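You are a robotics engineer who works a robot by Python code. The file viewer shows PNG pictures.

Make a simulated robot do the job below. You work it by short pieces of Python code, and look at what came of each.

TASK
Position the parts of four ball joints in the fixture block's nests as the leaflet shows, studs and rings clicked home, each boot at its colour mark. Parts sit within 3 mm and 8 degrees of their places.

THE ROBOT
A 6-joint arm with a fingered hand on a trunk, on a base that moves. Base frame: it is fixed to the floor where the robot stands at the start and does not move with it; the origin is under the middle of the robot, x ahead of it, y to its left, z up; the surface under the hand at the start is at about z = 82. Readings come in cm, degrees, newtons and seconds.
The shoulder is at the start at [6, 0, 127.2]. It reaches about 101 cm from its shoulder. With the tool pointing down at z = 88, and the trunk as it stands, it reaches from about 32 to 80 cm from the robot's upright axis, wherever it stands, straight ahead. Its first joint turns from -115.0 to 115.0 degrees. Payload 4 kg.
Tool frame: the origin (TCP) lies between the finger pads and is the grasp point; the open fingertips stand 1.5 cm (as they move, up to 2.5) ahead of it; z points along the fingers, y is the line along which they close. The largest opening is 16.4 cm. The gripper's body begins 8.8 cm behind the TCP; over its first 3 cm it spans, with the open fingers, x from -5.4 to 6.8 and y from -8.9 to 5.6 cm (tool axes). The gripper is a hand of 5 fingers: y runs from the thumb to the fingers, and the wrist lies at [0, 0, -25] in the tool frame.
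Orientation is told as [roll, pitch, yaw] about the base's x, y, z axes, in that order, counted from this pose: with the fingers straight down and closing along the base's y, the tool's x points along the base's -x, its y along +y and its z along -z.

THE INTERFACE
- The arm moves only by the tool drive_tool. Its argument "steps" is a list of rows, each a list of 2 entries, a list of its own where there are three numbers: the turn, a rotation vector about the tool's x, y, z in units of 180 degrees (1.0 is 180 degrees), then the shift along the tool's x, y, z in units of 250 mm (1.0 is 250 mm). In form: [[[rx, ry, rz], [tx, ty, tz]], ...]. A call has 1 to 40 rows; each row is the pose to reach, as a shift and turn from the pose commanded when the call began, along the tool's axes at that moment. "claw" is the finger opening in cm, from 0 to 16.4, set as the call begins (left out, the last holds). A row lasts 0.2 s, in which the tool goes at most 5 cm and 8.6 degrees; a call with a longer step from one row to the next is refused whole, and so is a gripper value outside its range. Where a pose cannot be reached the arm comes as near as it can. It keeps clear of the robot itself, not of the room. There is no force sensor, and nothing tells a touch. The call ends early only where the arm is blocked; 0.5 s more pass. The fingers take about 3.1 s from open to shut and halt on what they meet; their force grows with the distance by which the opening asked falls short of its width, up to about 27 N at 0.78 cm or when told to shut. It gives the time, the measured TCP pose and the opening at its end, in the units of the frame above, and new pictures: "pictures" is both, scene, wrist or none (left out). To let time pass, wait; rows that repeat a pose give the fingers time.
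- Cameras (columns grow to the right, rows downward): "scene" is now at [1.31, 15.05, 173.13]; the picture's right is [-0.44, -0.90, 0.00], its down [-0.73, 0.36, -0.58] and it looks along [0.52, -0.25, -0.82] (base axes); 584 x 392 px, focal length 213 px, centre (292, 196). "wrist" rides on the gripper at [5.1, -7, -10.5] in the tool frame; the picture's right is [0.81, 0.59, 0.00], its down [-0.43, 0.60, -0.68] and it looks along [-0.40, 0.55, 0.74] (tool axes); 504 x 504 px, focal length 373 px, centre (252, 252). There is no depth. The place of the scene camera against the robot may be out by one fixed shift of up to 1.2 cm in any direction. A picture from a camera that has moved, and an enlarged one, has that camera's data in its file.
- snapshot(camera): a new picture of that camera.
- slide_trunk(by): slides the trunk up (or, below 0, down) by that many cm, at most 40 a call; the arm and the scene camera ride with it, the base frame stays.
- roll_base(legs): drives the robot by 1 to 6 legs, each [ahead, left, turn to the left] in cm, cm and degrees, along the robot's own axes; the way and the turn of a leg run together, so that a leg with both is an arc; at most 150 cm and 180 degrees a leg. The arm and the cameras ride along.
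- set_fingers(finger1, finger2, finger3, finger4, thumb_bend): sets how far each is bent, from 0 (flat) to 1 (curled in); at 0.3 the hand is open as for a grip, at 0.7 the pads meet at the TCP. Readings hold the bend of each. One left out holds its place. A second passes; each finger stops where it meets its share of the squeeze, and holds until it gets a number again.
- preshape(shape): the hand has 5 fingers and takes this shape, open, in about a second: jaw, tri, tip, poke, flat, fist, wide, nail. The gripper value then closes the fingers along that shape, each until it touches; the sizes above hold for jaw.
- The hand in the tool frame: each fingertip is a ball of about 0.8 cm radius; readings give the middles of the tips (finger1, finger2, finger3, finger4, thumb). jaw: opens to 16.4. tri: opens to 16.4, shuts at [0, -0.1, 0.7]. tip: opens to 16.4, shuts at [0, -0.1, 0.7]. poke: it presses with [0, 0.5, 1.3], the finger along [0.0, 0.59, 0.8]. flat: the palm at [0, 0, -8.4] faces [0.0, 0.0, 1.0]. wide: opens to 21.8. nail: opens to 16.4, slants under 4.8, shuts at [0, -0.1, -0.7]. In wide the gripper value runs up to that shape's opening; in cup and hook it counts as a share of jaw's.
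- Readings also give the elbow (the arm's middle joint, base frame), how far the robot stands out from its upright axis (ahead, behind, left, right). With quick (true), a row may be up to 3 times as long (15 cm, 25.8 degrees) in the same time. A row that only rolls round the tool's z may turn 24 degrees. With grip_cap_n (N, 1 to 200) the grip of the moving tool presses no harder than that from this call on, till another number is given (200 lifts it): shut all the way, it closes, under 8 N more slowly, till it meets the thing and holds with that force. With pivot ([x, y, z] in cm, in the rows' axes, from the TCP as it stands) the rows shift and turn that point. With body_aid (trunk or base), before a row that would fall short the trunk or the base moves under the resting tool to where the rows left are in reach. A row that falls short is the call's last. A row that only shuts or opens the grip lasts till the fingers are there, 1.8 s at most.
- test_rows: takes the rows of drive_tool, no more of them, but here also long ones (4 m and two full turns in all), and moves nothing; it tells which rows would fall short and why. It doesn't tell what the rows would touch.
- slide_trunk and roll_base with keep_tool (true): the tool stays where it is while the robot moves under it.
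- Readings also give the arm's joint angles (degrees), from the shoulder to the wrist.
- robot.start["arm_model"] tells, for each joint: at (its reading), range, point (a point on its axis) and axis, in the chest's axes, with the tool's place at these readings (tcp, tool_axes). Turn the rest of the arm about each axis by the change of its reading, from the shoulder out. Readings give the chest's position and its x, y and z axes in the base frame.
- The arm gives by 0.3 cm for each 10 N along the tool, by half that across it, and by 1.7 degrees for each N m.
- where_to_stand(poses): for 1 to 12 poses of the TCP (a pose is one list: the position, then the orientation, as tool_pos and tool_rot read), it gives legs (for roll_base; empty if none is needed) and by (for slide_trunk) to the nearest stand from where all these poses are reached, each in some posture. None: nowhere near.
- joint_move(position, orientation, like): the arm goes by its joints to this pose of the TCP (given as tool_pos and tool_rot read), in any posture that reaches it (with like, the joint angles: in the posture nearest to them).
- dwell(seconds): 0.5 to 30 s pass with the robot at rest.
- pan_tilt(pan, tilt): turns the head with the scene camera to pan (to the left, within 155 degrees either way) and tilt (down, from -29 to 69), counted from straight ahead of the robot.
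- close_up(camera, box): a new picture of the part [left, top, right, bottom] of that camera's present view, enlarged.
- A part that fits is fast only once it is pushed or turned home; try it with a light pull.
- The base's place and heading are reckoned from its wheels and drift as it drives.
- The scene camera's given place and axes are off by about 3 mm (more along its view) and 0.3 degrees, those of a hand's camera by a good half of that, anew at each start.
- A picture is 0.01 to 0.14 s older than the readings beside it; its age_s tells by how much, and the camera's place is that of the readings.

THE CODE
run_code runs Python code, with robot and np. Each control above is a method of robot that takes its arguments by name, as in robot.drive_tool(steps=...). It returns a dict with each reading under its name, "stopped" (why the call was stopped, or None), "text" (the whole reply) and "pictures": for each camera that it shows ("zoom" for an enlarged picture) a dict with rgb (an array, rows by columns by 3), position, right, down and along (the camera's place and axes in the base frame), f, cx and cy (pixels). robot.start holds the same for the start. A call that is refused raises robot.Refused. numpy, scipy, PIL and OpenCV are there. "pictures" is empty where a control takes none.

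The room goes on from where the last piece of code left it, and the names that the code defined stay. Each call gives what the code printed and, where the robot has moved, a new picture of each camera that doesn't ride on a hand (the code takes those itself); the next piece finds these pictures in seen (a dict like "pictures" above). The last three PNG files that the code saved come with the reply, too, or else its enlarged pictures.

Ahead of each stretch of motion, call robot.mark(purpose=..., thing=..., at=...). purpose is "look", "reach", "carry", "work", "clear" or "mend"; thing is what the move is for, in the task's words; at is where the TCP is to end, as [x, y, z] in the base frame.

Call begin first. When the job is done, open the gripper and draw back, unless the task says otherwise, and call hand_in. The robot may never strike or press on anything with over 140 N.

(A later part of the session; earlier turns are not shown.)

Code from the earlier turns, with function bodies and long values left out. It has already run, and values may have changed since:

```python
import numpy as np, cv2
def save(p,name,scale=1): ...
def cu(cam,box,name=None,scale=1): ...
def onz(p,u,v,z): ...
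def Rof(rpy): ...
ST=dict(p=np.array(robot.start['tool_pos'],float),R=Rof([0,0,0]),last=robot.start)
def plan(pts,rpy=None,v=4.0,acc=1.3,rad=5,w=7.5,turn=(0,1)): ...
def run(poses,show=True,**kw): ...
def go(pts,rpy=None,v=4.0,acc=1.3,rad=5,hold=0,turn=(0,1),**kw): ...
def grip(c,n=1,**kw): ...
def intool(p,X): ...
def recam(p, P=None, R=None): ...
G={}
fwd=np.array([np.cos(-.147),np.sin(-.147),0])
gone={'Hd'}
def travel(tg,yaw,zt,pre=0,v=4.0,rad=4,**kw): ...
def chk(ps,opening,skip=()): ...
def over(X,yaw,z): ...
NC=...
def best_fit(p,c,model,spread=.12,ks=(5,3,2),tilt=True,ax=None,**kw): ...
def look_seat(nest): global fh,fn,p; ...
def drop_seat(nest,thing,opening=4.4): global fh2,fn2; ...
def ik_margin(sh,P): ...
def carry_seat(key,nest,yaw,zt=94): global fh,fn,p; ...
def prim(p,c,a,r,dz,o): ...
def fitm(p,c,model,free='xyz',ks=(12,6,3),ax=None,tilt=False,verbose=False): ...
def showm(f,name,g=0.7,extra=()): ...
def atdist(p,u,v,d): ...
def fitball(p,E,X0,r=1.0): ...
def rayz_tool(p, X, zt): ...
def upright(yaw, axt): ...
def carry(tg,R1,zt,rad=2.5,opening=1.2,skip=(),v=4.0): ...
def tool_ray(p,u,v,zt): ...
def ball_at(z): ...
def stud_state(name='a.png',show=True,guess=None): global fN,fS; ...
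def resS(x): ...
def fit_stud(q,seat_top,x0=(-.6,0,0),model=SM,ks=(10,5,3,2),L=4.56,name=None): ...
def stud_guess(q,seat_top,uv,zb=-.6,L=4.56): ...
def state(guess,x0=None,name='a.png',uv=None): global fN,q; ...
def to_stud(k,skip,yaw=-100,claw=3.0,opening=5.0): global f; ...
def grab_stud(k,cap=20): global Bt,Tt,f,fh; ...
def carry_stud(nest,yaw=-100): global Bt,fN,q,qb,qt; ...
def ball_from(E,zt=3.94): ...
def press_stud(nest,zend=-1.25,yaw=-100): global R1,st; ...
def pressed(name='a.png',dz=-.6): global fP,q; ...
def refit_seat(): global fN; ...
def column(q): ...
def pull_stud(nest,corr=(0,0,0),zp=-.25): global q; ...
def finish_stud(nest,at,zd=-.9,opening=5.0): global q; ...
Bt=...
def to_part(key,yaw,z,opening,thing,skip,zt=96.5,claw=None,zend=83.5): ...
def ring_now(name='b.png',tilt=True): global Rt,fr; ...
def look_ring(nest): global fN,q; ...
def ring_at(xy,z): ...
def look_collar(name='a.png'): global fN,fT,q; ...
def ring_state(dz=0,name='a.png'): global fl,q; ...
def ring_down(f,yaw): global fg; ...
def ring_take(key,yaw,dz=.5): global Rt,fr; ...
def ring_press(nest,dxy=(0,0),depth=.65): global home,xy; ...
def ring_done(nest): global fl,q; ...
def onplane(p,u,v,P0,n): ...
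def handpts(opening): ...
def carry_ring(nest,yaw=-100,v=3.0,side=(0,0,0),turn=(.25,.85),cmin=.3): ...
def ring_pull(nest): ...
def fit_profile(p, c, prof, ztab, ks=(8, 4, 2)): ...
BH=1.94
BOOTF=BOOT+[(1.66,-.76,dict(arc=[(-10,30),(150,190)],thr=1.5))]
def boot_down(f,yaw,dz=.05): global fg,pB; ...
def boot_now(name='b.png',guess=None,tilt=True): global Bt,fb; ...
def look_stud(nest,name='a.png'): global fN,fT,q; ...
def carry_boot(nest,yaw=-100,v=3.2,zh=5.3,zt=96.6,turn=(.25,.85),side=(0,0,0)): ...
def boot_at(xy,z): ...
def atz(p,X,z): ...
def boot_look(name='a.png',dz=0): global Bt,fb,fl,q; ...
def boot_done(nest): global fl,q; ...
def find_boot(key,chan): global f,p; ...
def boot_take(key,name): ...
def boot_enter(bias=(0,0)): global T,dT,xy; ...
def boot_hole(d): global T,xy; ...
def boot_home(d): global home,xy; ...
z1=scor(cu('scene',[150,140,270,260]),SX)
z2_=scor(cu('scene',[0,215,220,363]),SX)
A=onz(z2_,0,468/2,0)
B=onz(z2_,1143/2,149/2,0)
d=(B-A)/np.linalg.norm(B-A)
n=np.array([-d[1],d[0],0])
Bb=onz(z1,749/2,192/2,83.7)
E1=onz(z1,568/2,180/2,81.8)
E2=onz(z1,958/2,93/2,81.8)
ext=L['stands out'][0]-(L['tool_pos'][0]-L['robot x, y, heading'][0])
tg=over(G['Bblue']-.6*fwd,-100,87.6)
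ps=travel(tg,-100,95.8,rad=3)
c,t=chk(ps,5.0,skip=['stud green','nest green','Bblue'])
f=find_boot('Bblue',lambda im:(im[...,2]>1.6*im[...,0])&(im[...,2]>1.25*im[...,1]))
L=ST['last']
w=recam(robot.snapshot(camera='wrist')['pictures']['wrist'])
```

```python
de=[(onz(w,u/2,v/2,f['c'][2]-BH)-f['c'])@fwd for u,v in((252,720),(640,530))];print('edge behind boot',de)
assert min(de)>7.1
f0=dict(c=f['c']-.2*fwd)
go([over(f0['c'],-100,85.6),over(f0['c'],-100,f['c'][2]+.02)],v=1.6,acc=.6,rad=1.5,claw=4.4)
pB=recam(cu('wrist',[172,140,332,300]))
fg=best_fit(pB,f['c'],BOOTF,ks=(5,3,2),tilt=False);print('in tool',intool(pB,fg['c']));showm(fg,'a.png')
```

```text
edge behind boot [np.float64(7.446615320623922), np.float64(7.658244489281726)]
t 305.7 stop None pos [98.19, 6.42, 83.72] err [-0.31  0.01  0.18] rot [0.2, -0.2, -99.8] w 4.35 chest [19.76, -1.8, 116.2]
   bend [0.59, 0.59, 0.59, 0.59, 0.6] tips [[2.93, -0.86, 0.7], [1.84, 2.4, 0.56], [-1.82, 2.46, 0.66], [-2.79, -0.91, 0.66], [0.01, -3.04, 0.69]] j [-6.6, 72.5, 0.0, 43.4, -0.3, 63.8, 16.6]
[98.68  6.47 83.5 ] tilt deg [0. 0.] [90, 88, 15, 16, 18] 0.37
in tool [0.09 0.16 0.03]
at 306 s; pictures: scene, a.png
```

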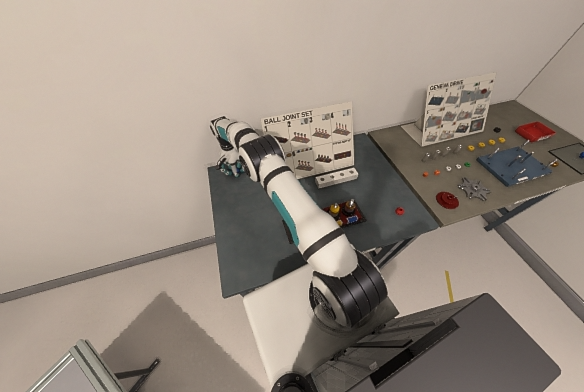

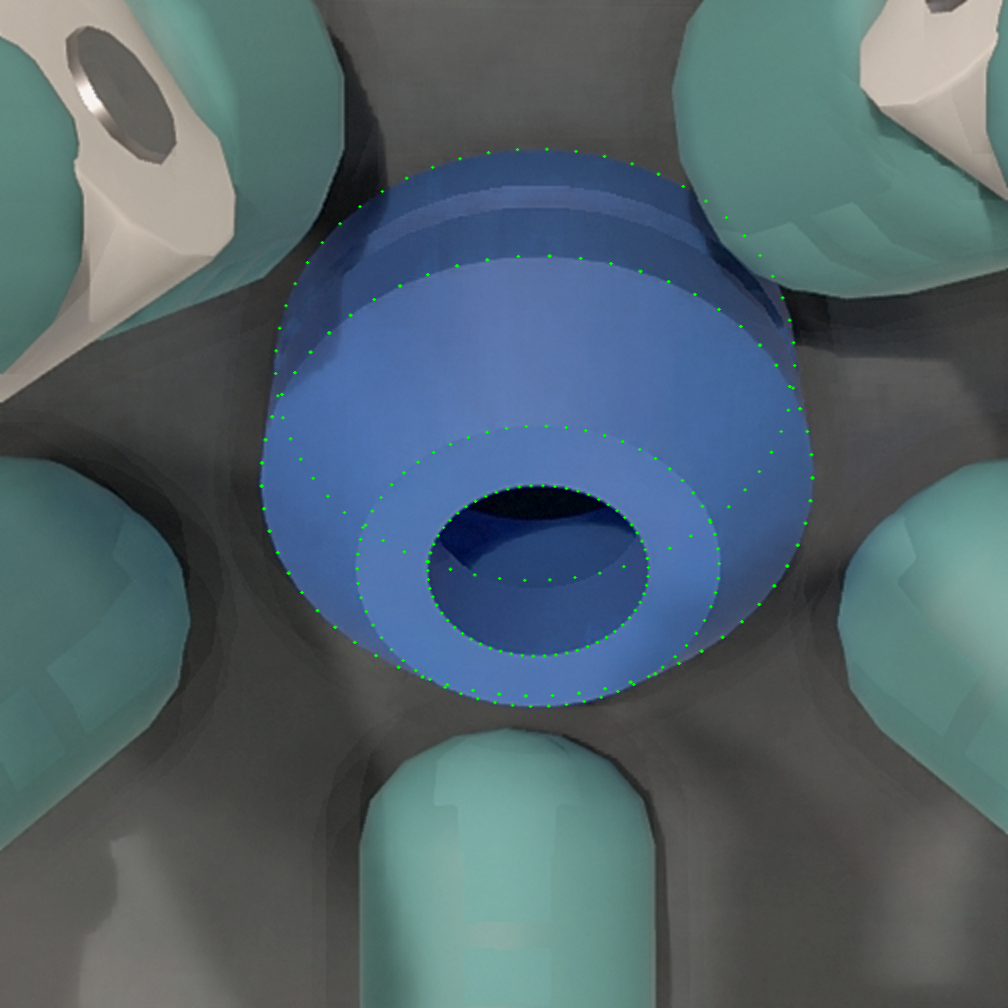

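```python
run([(ST['p']+[0,.04,-.1],ST['R'])])
grip(0,grip_cap_n=5)
boot_now('a.png',[-.03,.25,-.04])
robot.mark(purpose='carry',thing='blue boot',at=list(map(float,ST['p']+[0,0,2]-.7*fwd)))
go([ST['p']+[0,0,1.0],ST['p']+[0,0,2.0]-.7*fwd],v=.8,acc=.25,rad=1)
boot_now('b.png'); gone.add('Bblue')
```

```text
t 306.1 stop None pos [98.15, 6.55, 83.57] err [-0.35  0.1   0.13] rot [0.2, -0.2, -99.8] w 4.35 chest [19.75, -1.81, 116.2]
   bend [0.59, 0.59, 0.59, 0.59, 0.6] tips [[2.85, -0.89, 0.68], [1.84, 2.4, 0.56], [-1.82, 2.46, 0.66], [-2.79, -0.91, 0.66], [0.01, -3.04, 0.69]] j [-6.7, 72.6, 0.0, 43.4, -0.3, 63.7, 16.6]
t 306.8 stop None pos [98.14, 6.57, 83.59] err [-0.36  0.12  0.15] rot [0.2, -0.2, -99.8] w 2.9 chest [19.73, -1.8, 116.2]
   bend [0.62, 0.62, 0.62, 0.63, 0.63] tips [[2.25, -0.71, 0.67], [1.4, 1.99, 0.74], [-1.41, 1.86, 0.71], [-2.19, -0.68, 0.71], [-0.03, -2.25, 0.78]] j [-6.7, 72.7, 0.0, 43.3, -0.3, 63.8, 16.6]
[98.75  6.29 83.48] tilt deg [-0.12  0.11] [90, 84, 16, 9] 0.37
boot in tool [-0.11  0.27 -0.05]
t 308.1 stop None pos [97.64, 6.65, 85.42] err [-0.17  0.1  -0.02] rot [0.3, -0.2, -99.8] w 2.85 chest [19.75, -1.8, 116.2]
   bend [0.63, 0.63, 0.63, 0.64, 0.63] tips [[2.08, -0.66, 0.56], [1.29, 1.9, 0.66], [-1.31, 1.78, 0.7], [-2.02, -0.59, 0.65], [0.05, -2.07, 0.67]] j [-6.8, 69.0, 0.0, 47.5, -0.3, 63.1, 16.7]
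[98.08  6.41 85.53] tilt deg [0.62 0.08] [90, 83, 14, 7] 0.37
boot in tool [-0.09  0.29 -0.1 ]
at 308 s; pictures: scene, a.png, b.png
```

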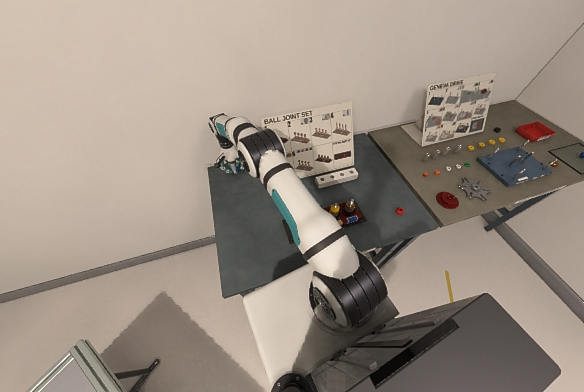

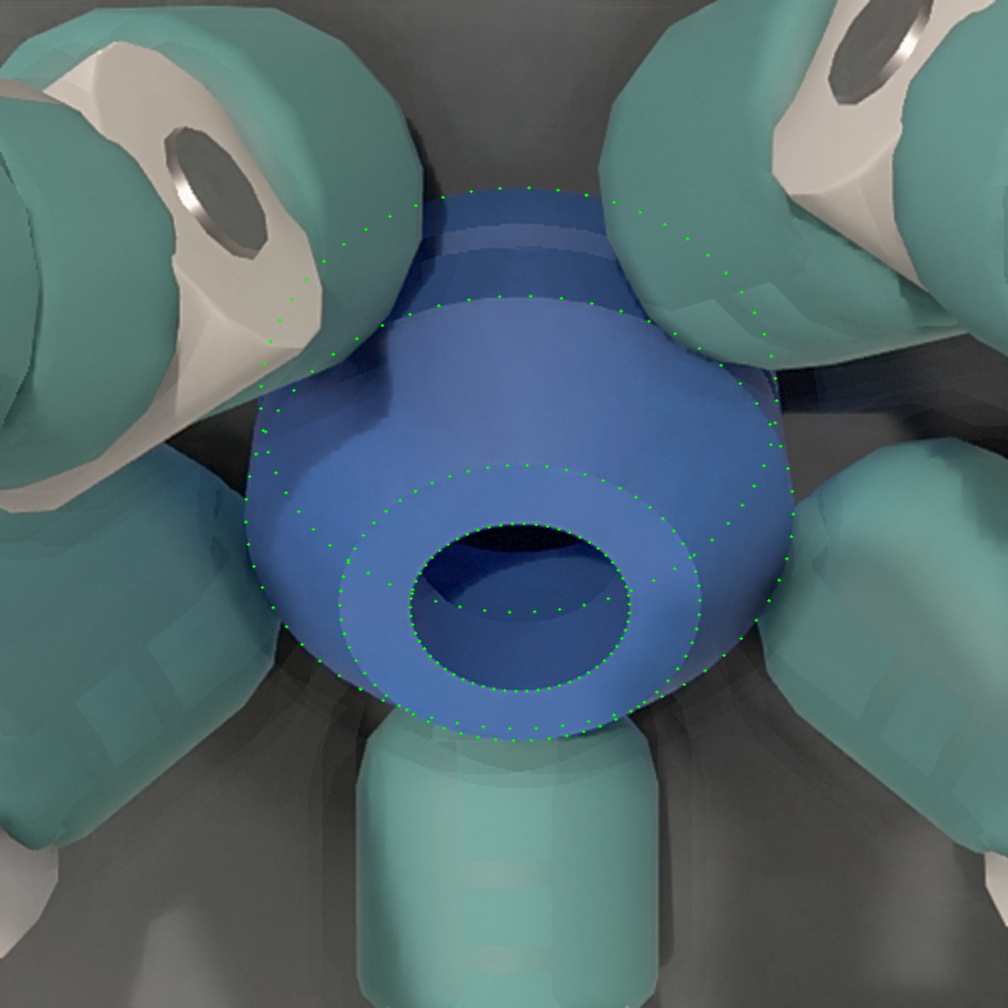

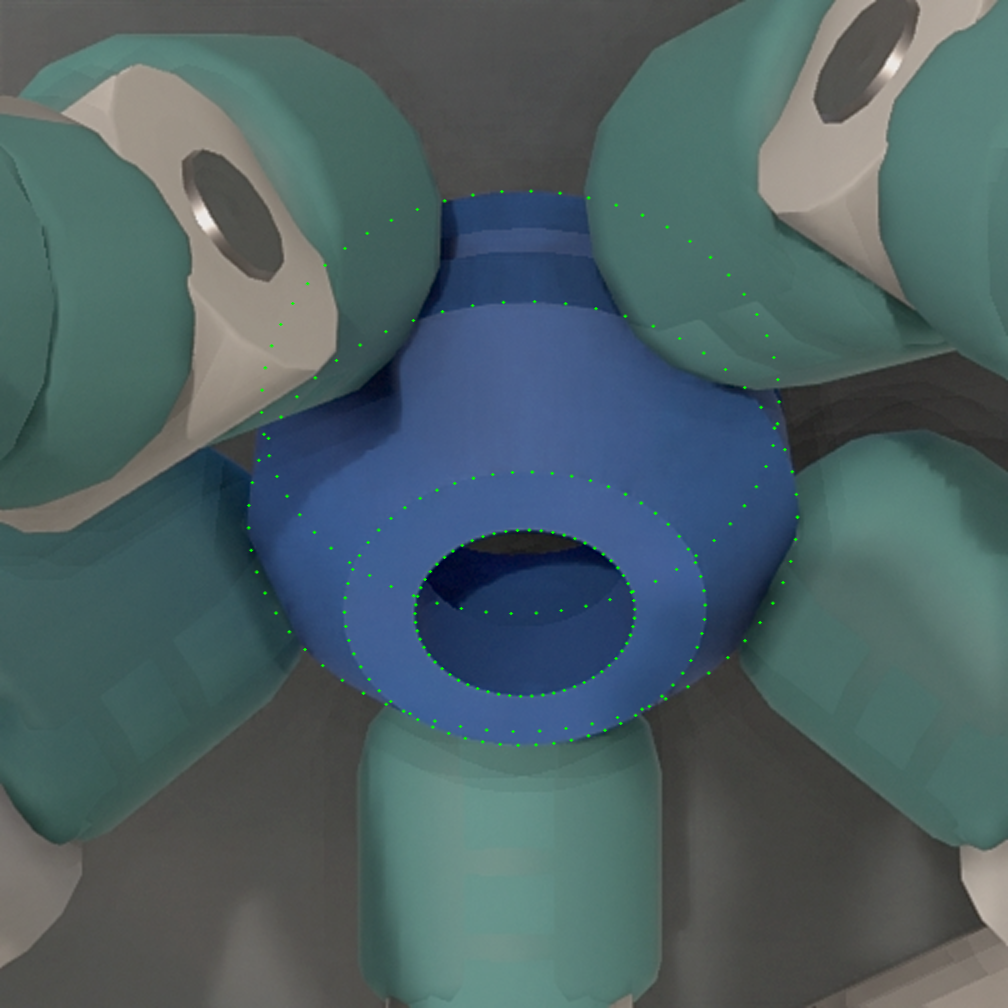

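```python
nest='blue';yaw=-100
tg=NC[nest]+[0,0,6.71+5.3]-Rof([0,0,yaw])@np.r_[Bt[:2],0]
robot.mark(purpose='carry',thing='blue boot onto the joint at the blue mark',at=list(map(float,NC[nest]+[0,0,3.38+BH]-Rof([0,0,yaw])@Bt)))
ps=plan([[94,6.0,90.5],[80,0.5,97.0],tg],[0,0,yaw],v=3.6,acc=.6,rad=8)
c,t=chk(ps,3.0); assert c>1.5 and 'every' in t
run(ps)
boot_now(); look_stud(nest)
```

```text
clearance (3.48, 'stud blue row 19/23') | every row is in reach
t 313.8 stop None pos [53.21, -28.8, 98.48] err [-0.03  0.07  0.06] rot [0.2, -0.1, -99.8] w 2.89 chest [19.53, -2.0, 116.15]
   bend [0.63, 0.63, 0.63, 0.64, 0.63] tips [[2.08, -0.66, 0.56], [1.23, 1.75, 0.6], [-1.44, 1.86, 0.58], [-2.06, -0.63, 0.55], [0.05, -2.07, 0.67]] j [44.3, 7.0, 0.0, 130.6, 0.0, 42.0, -34.4]
[ 53.47 -29.03  98.57] tilt deg [-0.25  0.18] [90, 88, 8, 8] 0.37
boot in tool [-0.12  0.25 -0.15]
[ 53.42 -29.07  86.4 ] tilt deg [0. 0.] [40, 30] 0.25
[ 53.41 -29.03  89.78] tilt deg [0. 0.] [37, 34] 0.25
[ 53.34 -29.    93.04] tilt deg [0. 0.] [78, 3] 0.52
ring - nest [-0.01  0.04  3.38] stud top - nest [-0.07  0.07  6.64] stud top - boot [-0.13  0.03 -5.53]
at 314 s; pictures: scene, b.png, c.png, a.png
```

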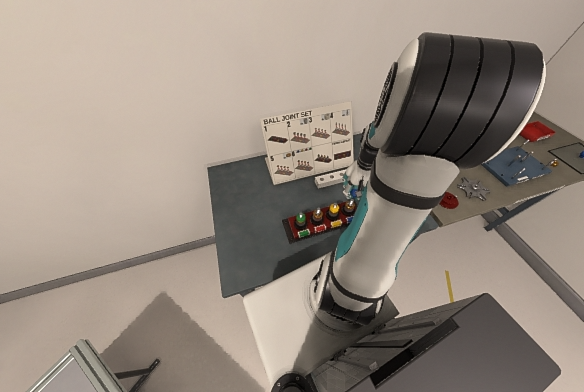

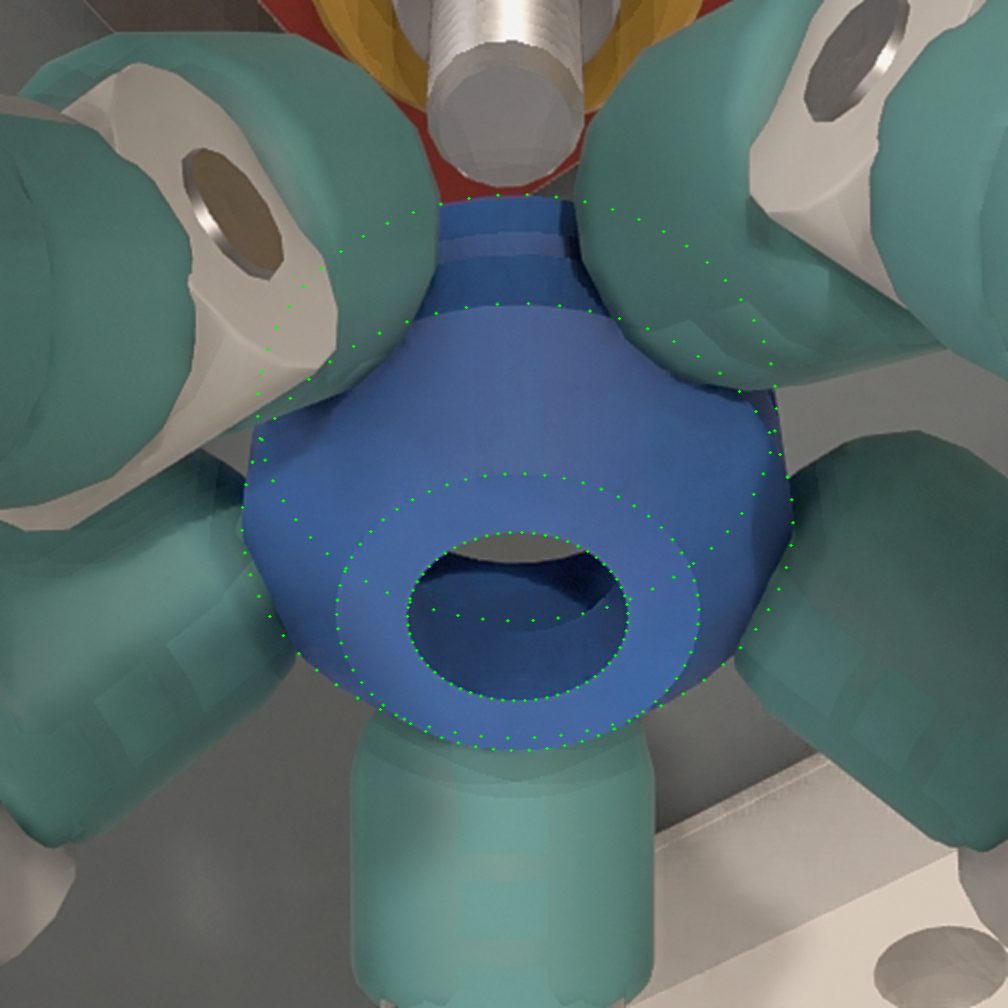

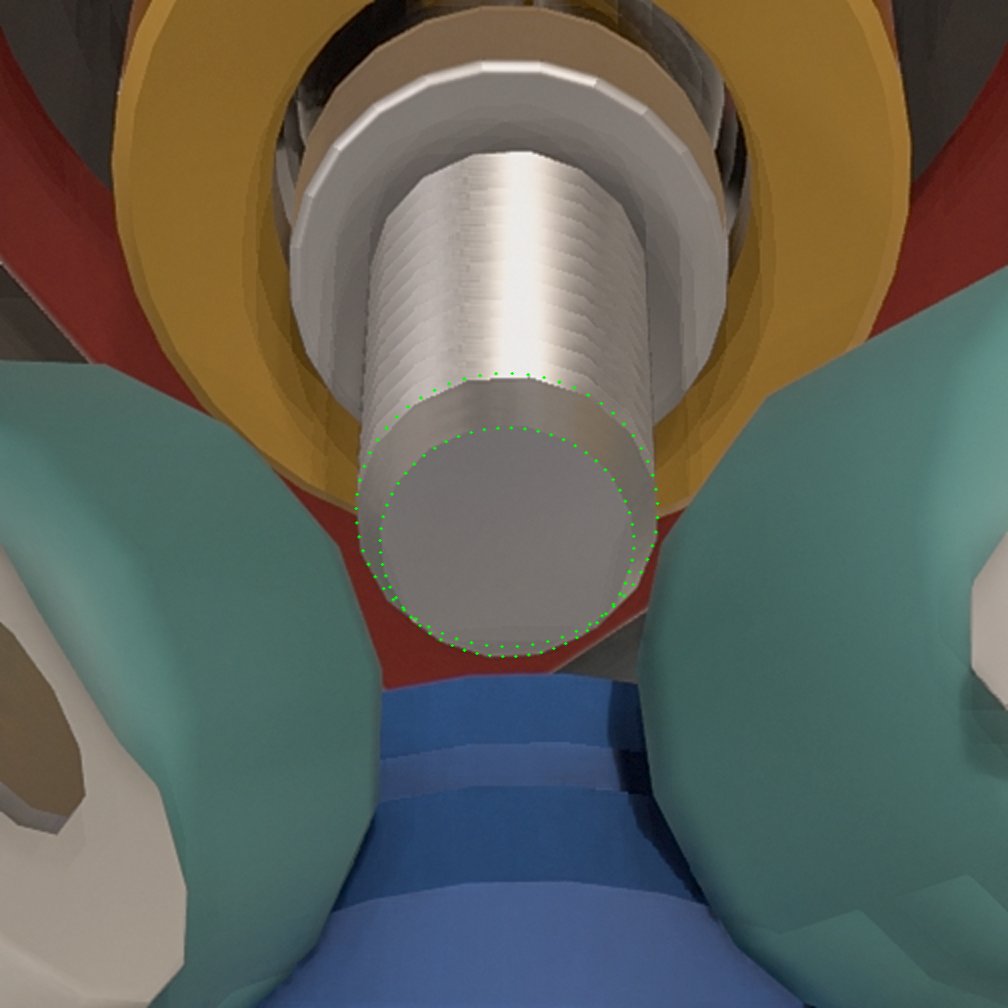

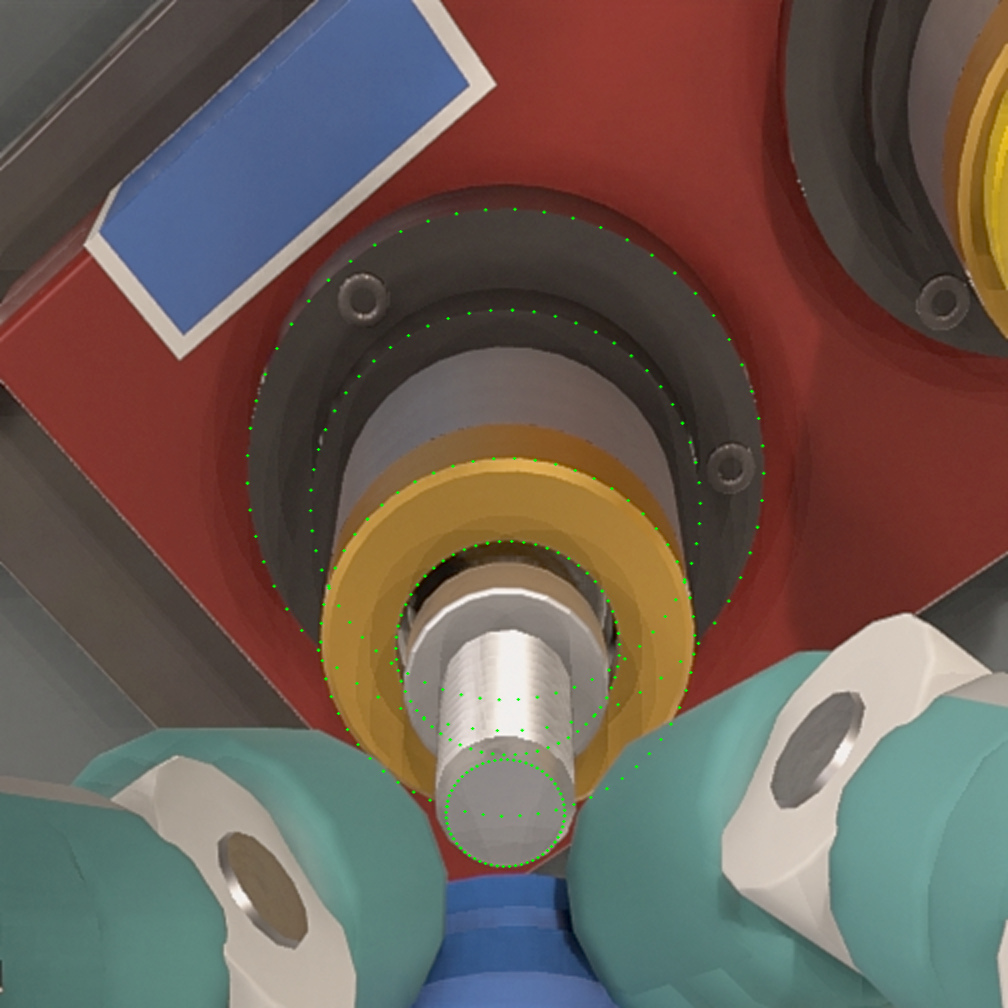

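```python
boot_enter((.05,0))
```

```text
dT [-0.1   0.1   6.71]
t 315.5 stop None pos [52.93, -28.76, 94.09] err [-0.21  0.05  0.13] rot [0.2, -0.1, -99.8] w 2.89 chest [19.53, -2.01, 116.15]
   bend [0.63, 0.63, 0.63, 0.64, 0.63] tips [[2.08, -0.66, 0.56], [1.23, 1.75, 0.6], [-1.44, 1.86, 0.58], [-2.06, -0.63, 0.55], [0.05, -2.07, 0.67]] j [44.4, 12.8, 0.0, 131.9, 0.0, 35.1, -34.6]
[ 53.51 -29.05  86.38] tilt deg [0. 0.] [40, 29] 0.22
[ 53.35 -28.96  94.13] tilt deg [-0.17 -0.01] [90, 86, 5, 4] 0.33
boot in tool [-0.1   0.23 -0.17] was [-0.12  0.25 -0.15] | stud top - boot [ 0.06  0.   -1.04] | boot above home [-0.15  0.1   2.43]
at 315 s; pictures: scene, c.png, a.png
```

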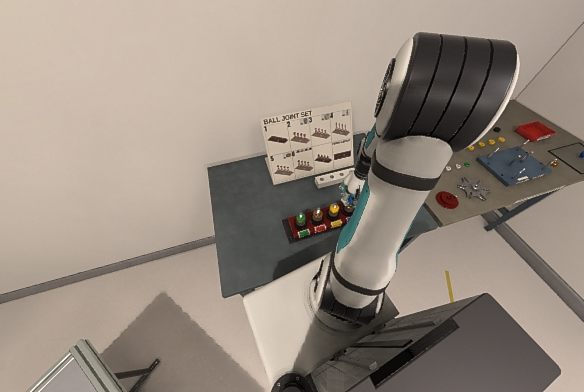

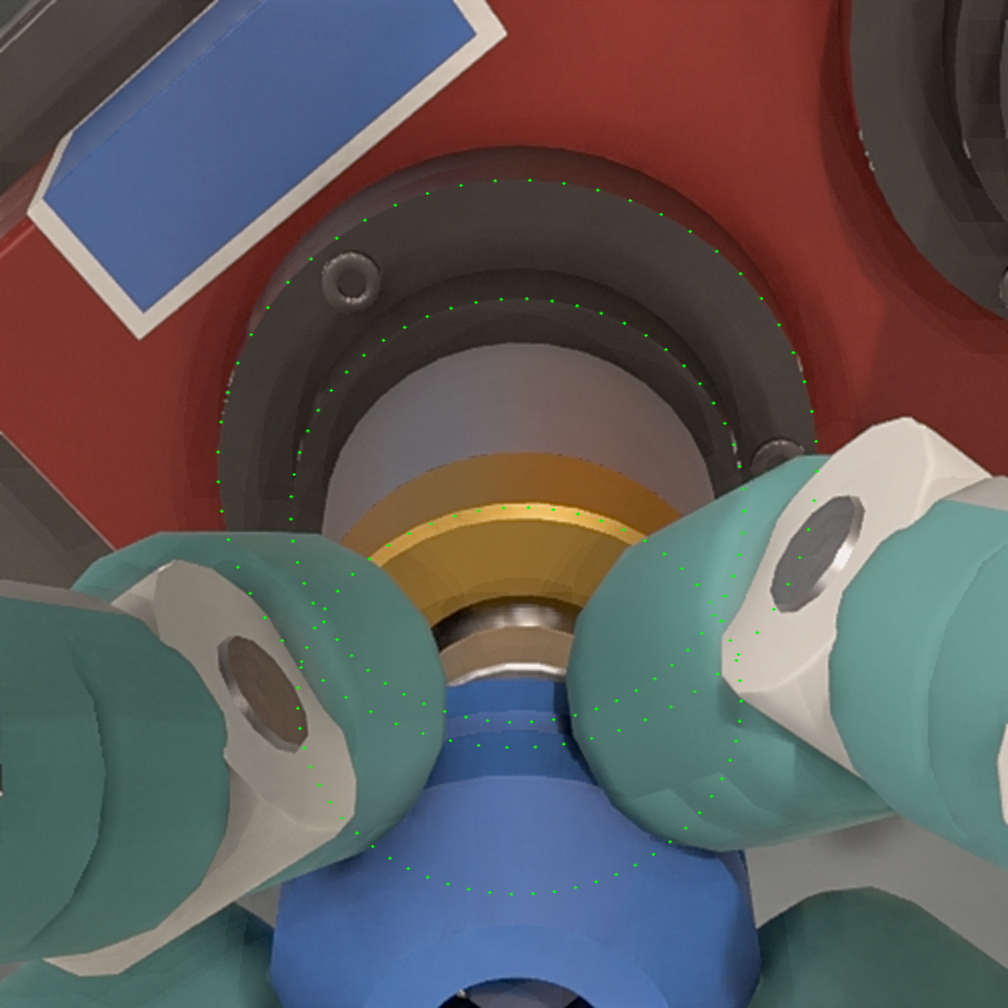

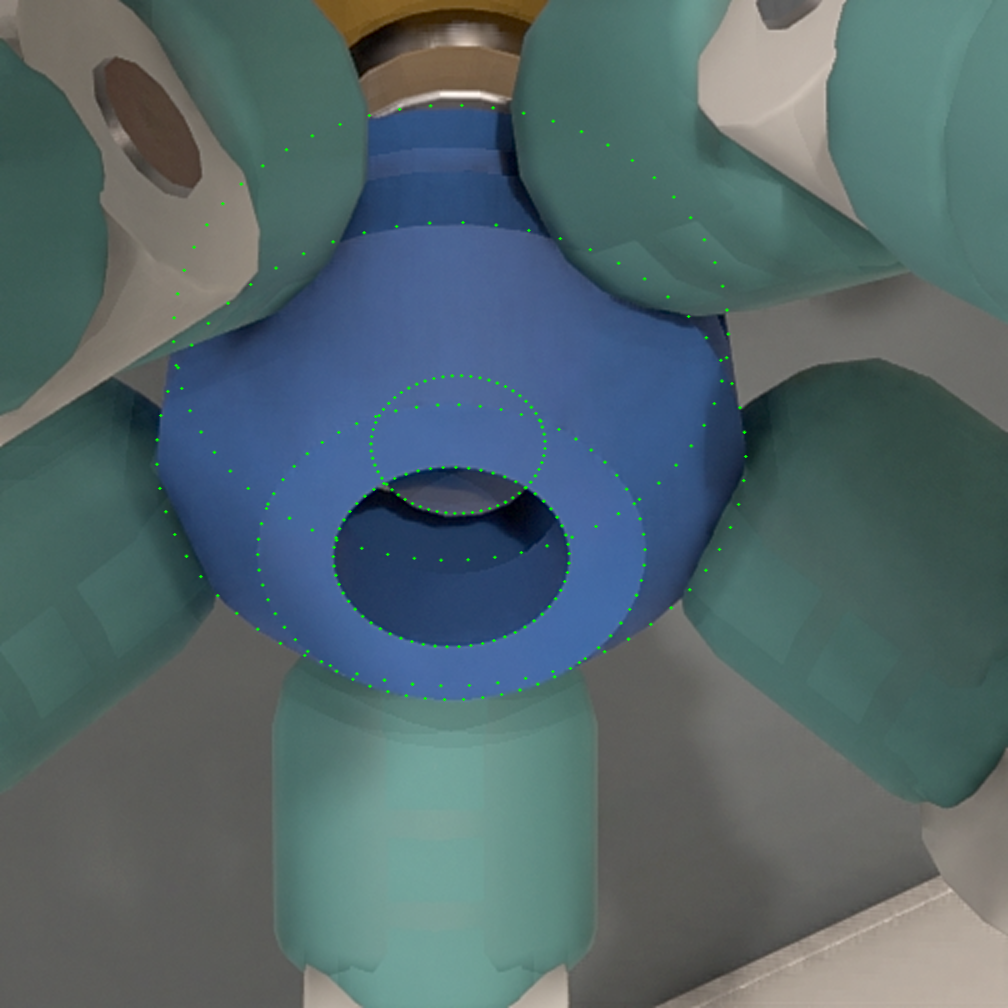

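```python
boot_hole([.03,0])
```

```text
t 316.8 stop None pos [53.06, -28.89, 93.19] err [-0.11 -0.08  0.05] rot [0.2, -0.1, -99.8] w 2.85 chest [19.54, -2.02, 116.15]
   bend [0.63, 0.63, 0.63, 0.64, 0.63] tips [[2.08, -0.66, 0.56], [1.23, 1.75, 0.6], [-1.44, 1.86, 0.58], [-2.06, -0.63, 0.55], [0.05, -2.07, 0.67]] j [44.4, 14.1, 0.0, 131.8, 0.0, 33.8, -34.6]
[ 53.45 -28.99  86.42] tilt deg [0. 0.] [39, 31] 0.27
[ 53.38 -28.94  93.31] tilt deg [-0.22  0.25] [90, 84, 1, 2] 0.29
boot in tool [-0.09  0.22 -0.17] was [-0.12  0.25 -0.15] | stud top - boot [-0.03  0.05 -0.19] | boot above home [-0.07  0.05  1.58]
at 317 s; pictures: scene, c.png, a.png
```

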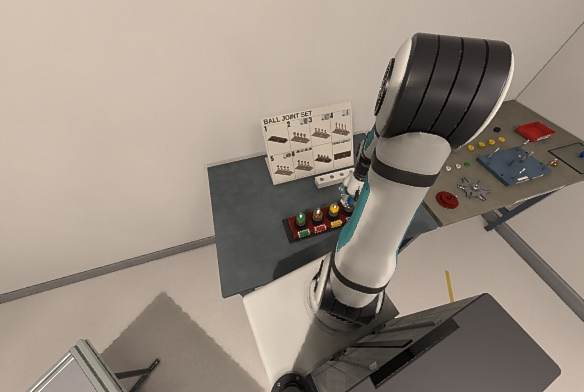

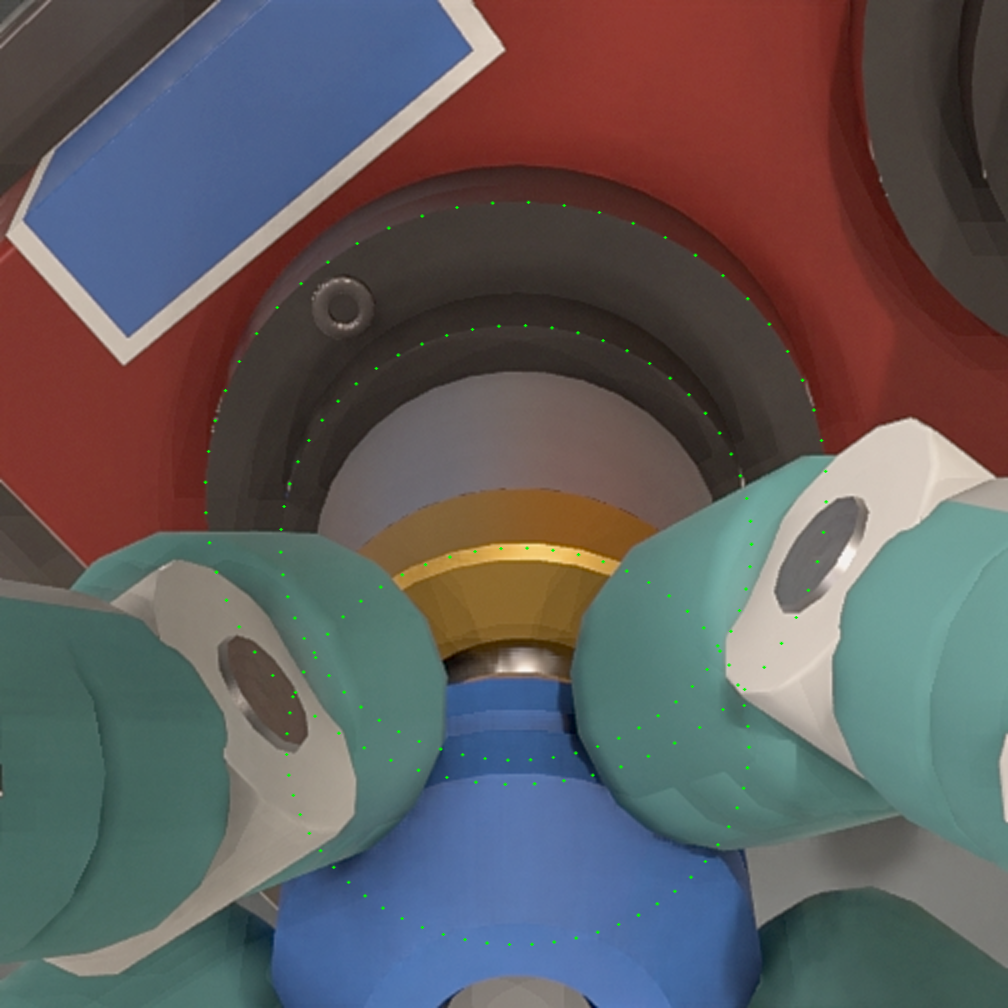

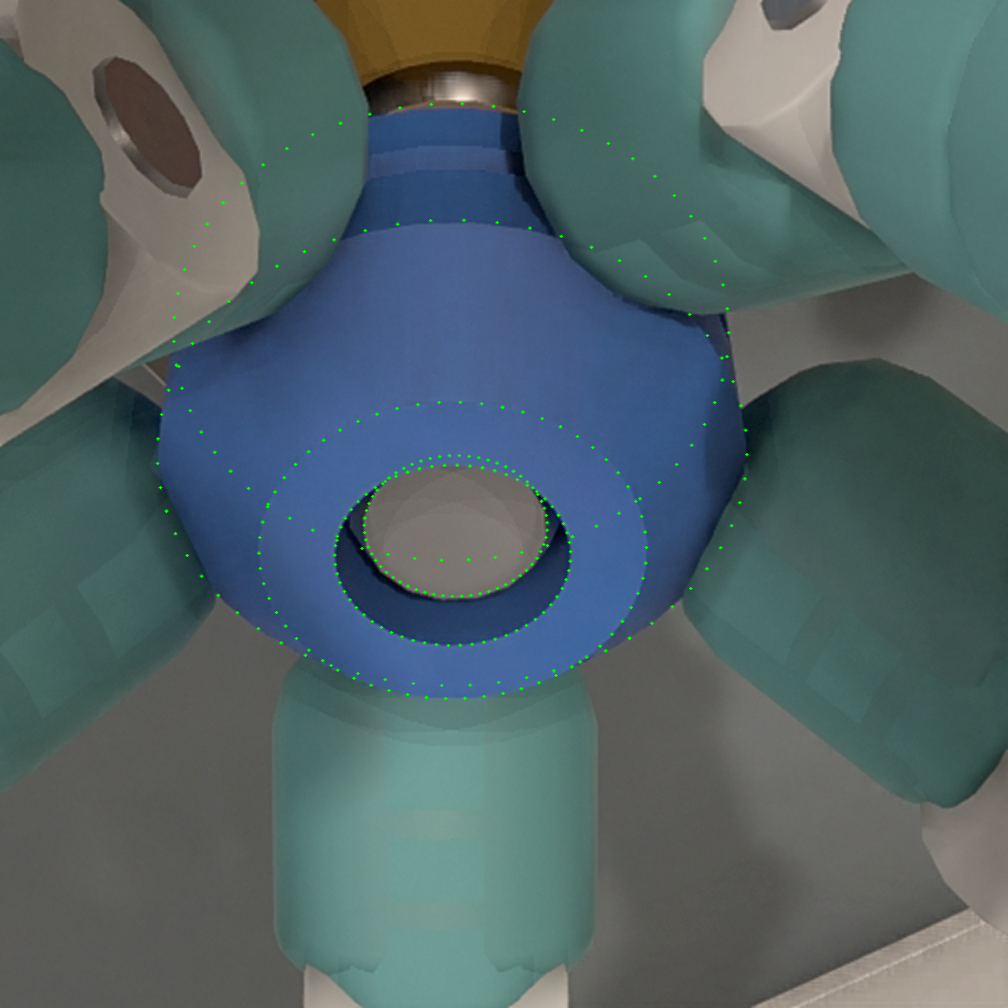

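```python
boot_home([.01,0])
```

```text
t 318.4 stop None pos [53.09, -28.83, 91.49] err [-0.09 -0.02  0.05] rot [0.2, -0.1, -99.8] w 2.85 chest [19.54, -2.02, 116.15]
   bend [0.63, 0.63, 0.63, 0.64, 0.63] tips [[2.08, -0.66, 0.56], [1.23, 1.75, 0.6], [-1.3, 1.8, 0.56], [-2.05, -0.61, 0.64], [0.05, -2.07, 0.67]] j [44.3, 16.5, 0.0, 131.9, 0.0, 31.3, -34.5]
[ 53.41 -29.02  86.36] tilt deg [0. 0.] [34, 25] 0.31
[ 53.41 -28.96  91.61] tilt deg [-0.14 -0.16] [56, 70, 2, 7] 0.37
boot in tool [-0.11  0.25 -0.17] was [-0.12  0.25 -0.15] | stud top - boot [-0.1   0.04  1.47] | boot above home [ 0.    0.06 -0.08]
at 318 s; pictures: scene, c.png, a.png
```

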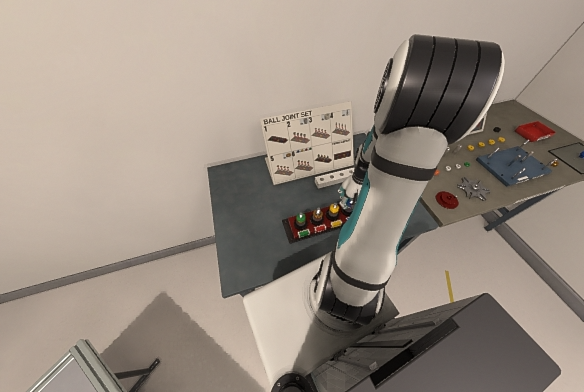

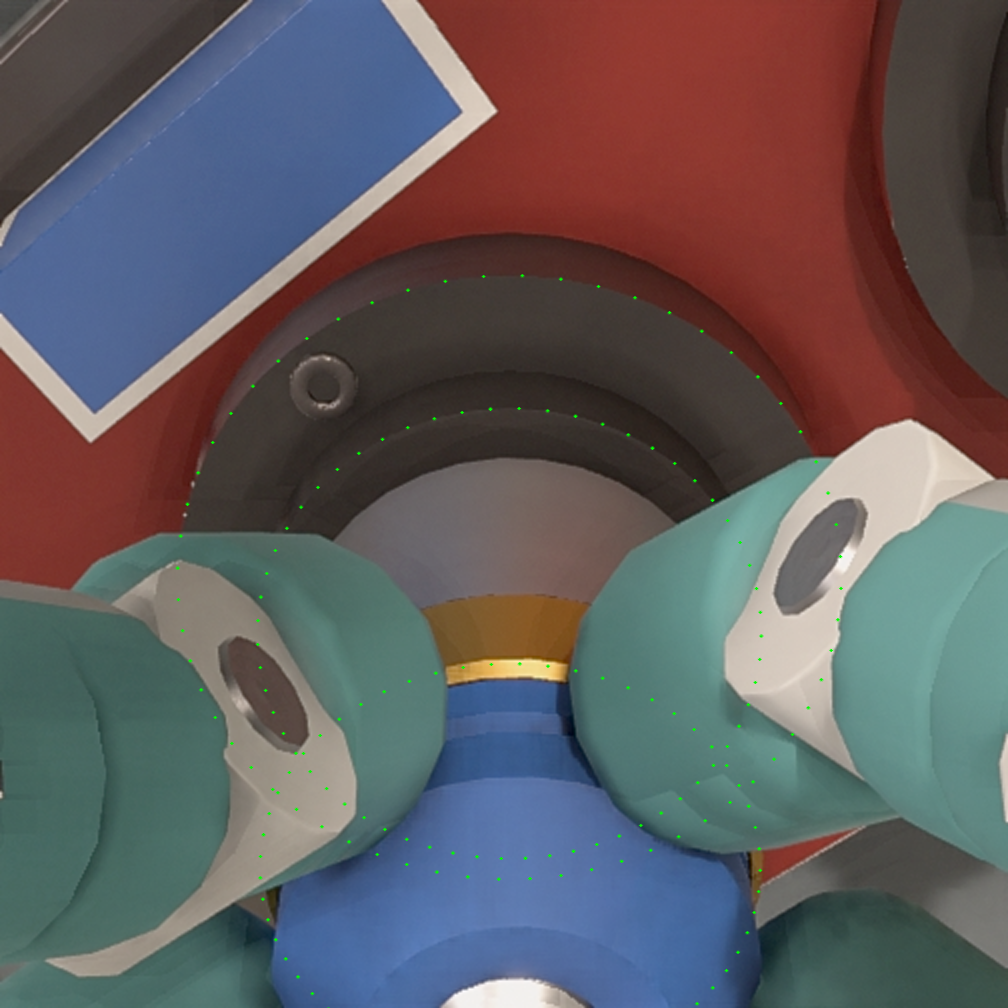

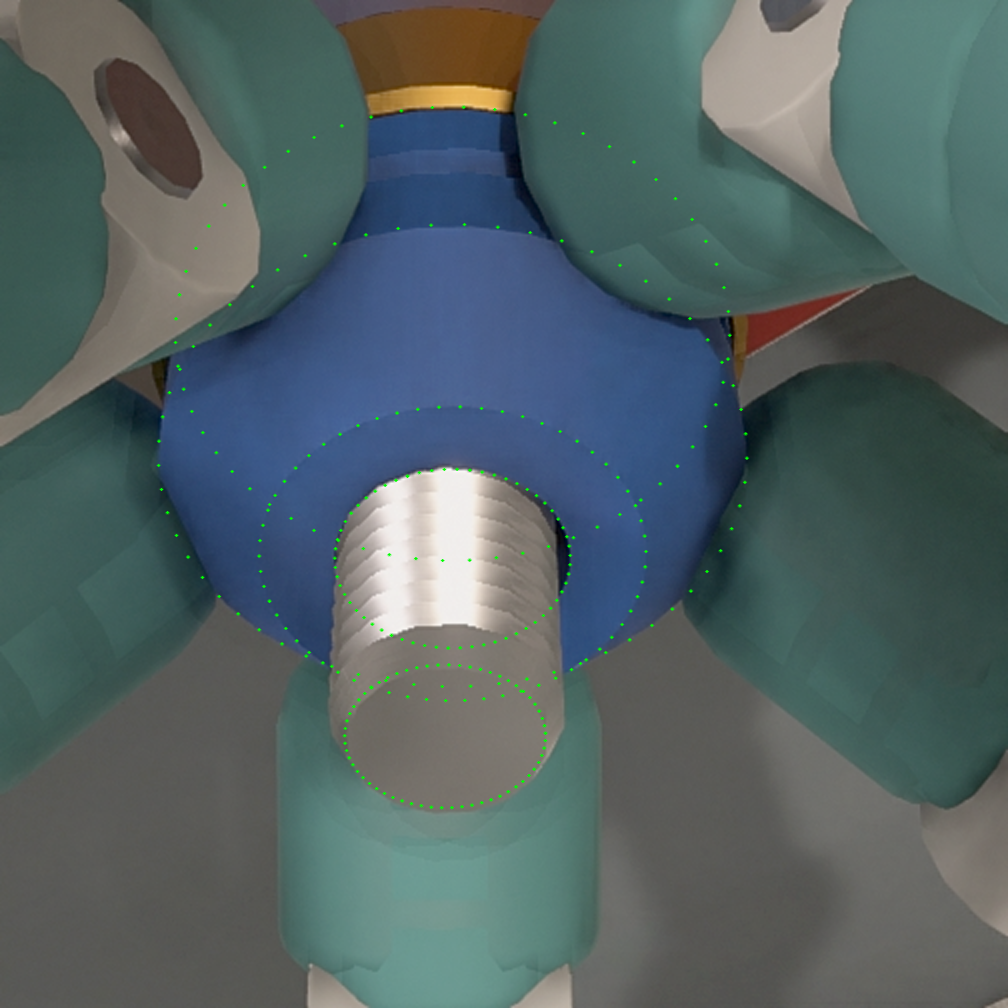

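```python
boot_done('blue')
to_part('Bred',-100,87.6,5.0,'red boot',['stud blue','nest blue'],zt=95.8,zend=83.5)
f=find_boot('Bred',lambda im:(im[...,0]>1.7*im[...,1])&(im[...,0]>1.7*im[...,2]))
```

```text
[ 53.41 -29.03  86.36] tilt deg [0. 0.] [27, 21] 0.28
[ 53.44 -28.98  91.54] tilt deg [-0.35  0.32] [64, 76, 16, 16, 18] 0.38
boot off its place [ 0.03  0.05 -0.15]
clearance (1.0, 'nest yellow row 0/12') | every row is in reach
t 323.2 stop None pos [44.18, -49.93, 87.73] err [-0.18  0.04  0.13] rot [0.2, -0.1, -99.8] w 4.98 chest [19.64, -2.09, 116.09]
   bend [0.58, 0.58, 0.58, 0.58, 0.58] tips [[3.1, -1.0, 0.67], [1.87, 2.68, 0.67], [-1.92, 2.73, 0.7], [-3.04, -1.02, 0.58], [0.01, -3.29, 0.71]] j [68.8, 35.6, 0.0, 107.1, 0.2, 37.0, -59.1]
[ 44.44 -50.21  83.43] tilt deg [0. 0.] [90, 86, 16, 16, 14] 0.34
at 323 s; pictures: scene, a.png, b.png
```

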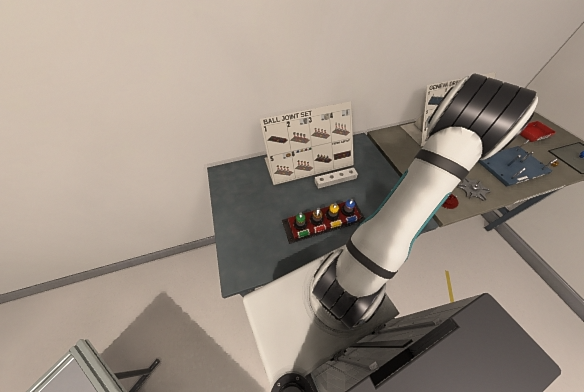

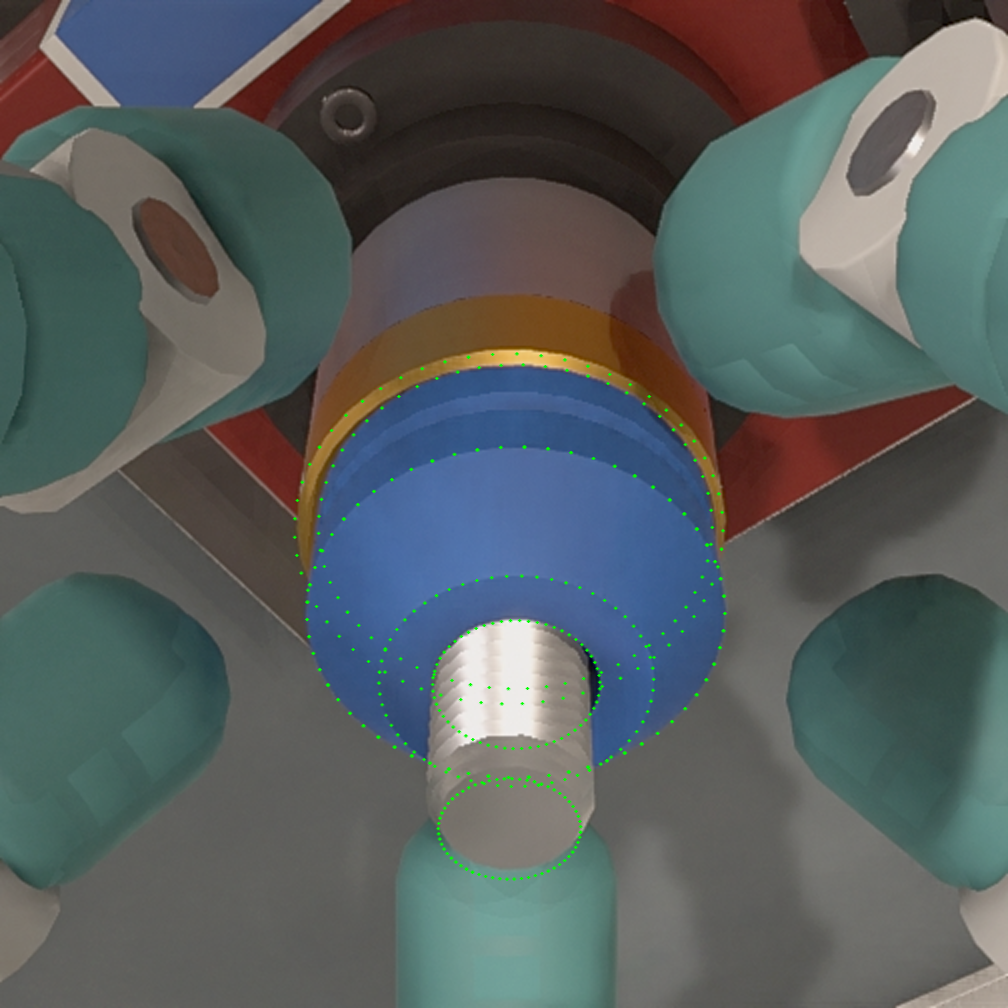

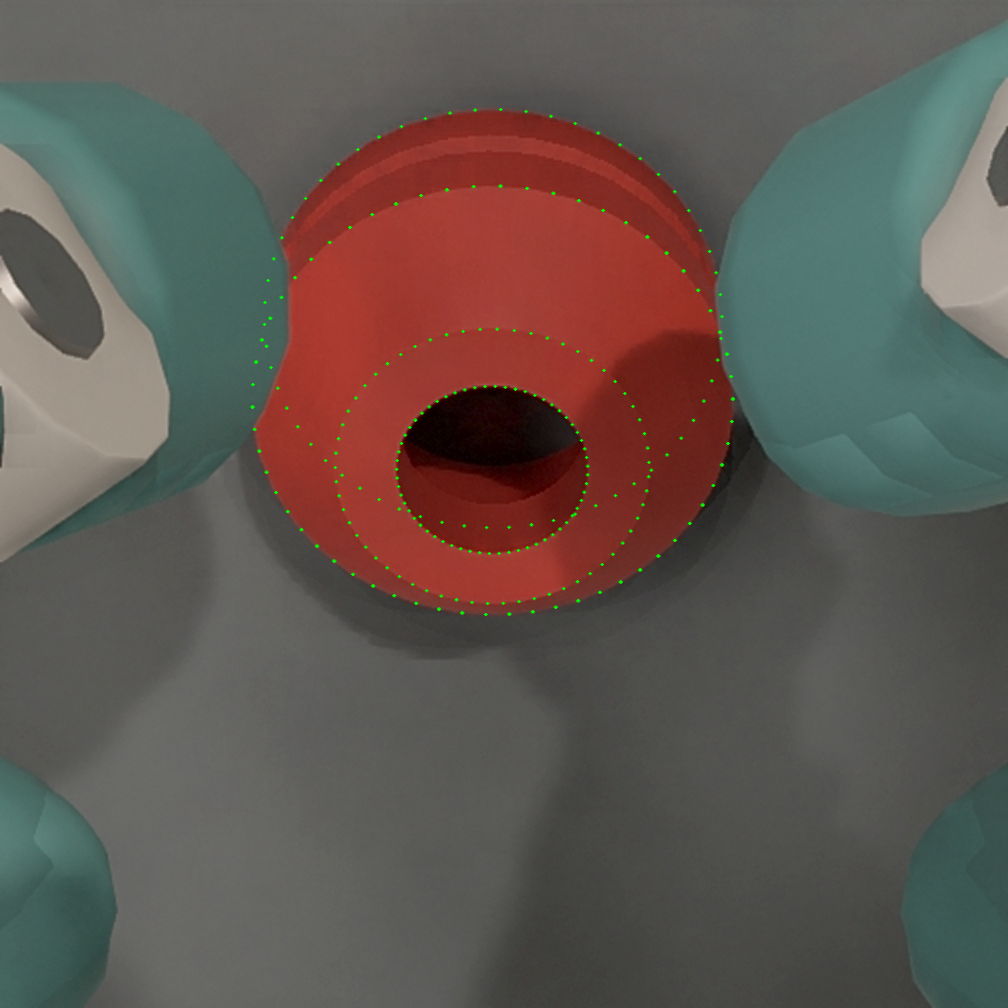

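```python
boot_down(dict(c=f['c']-.1*fwd),-100,dz=0.0)
```

```text
t 324.4 stop None pos [44.1, -50.34, 83.53] err [-0.24 -0.11  0.1 ] rot [0.2, 0.0, -99.7] w 4.42 chest [19.64, -2.1, 116.09]
   bend [0.6, 0.59, 0.59, 0.6, 0.59] tips [[2.85, -0.84, 0.63], [1.82, 2.33, 0.61], [-1.79, 2.43, 0.66], [-2.83, -1.04, 0.6], [-0.03, -3.03, 0.63]] j [69.0, 41.1, 0.0, 105.5, 0.3, 33.2, -59.4]
[ 44.45 -50.09  83.5 ] tilt deg [0. 0.] [90, 86, 16, 10, 18] 0.37
in tool [ 0.15  0.09 -0.07]
at 324 s; pictures: scene, a.png
```

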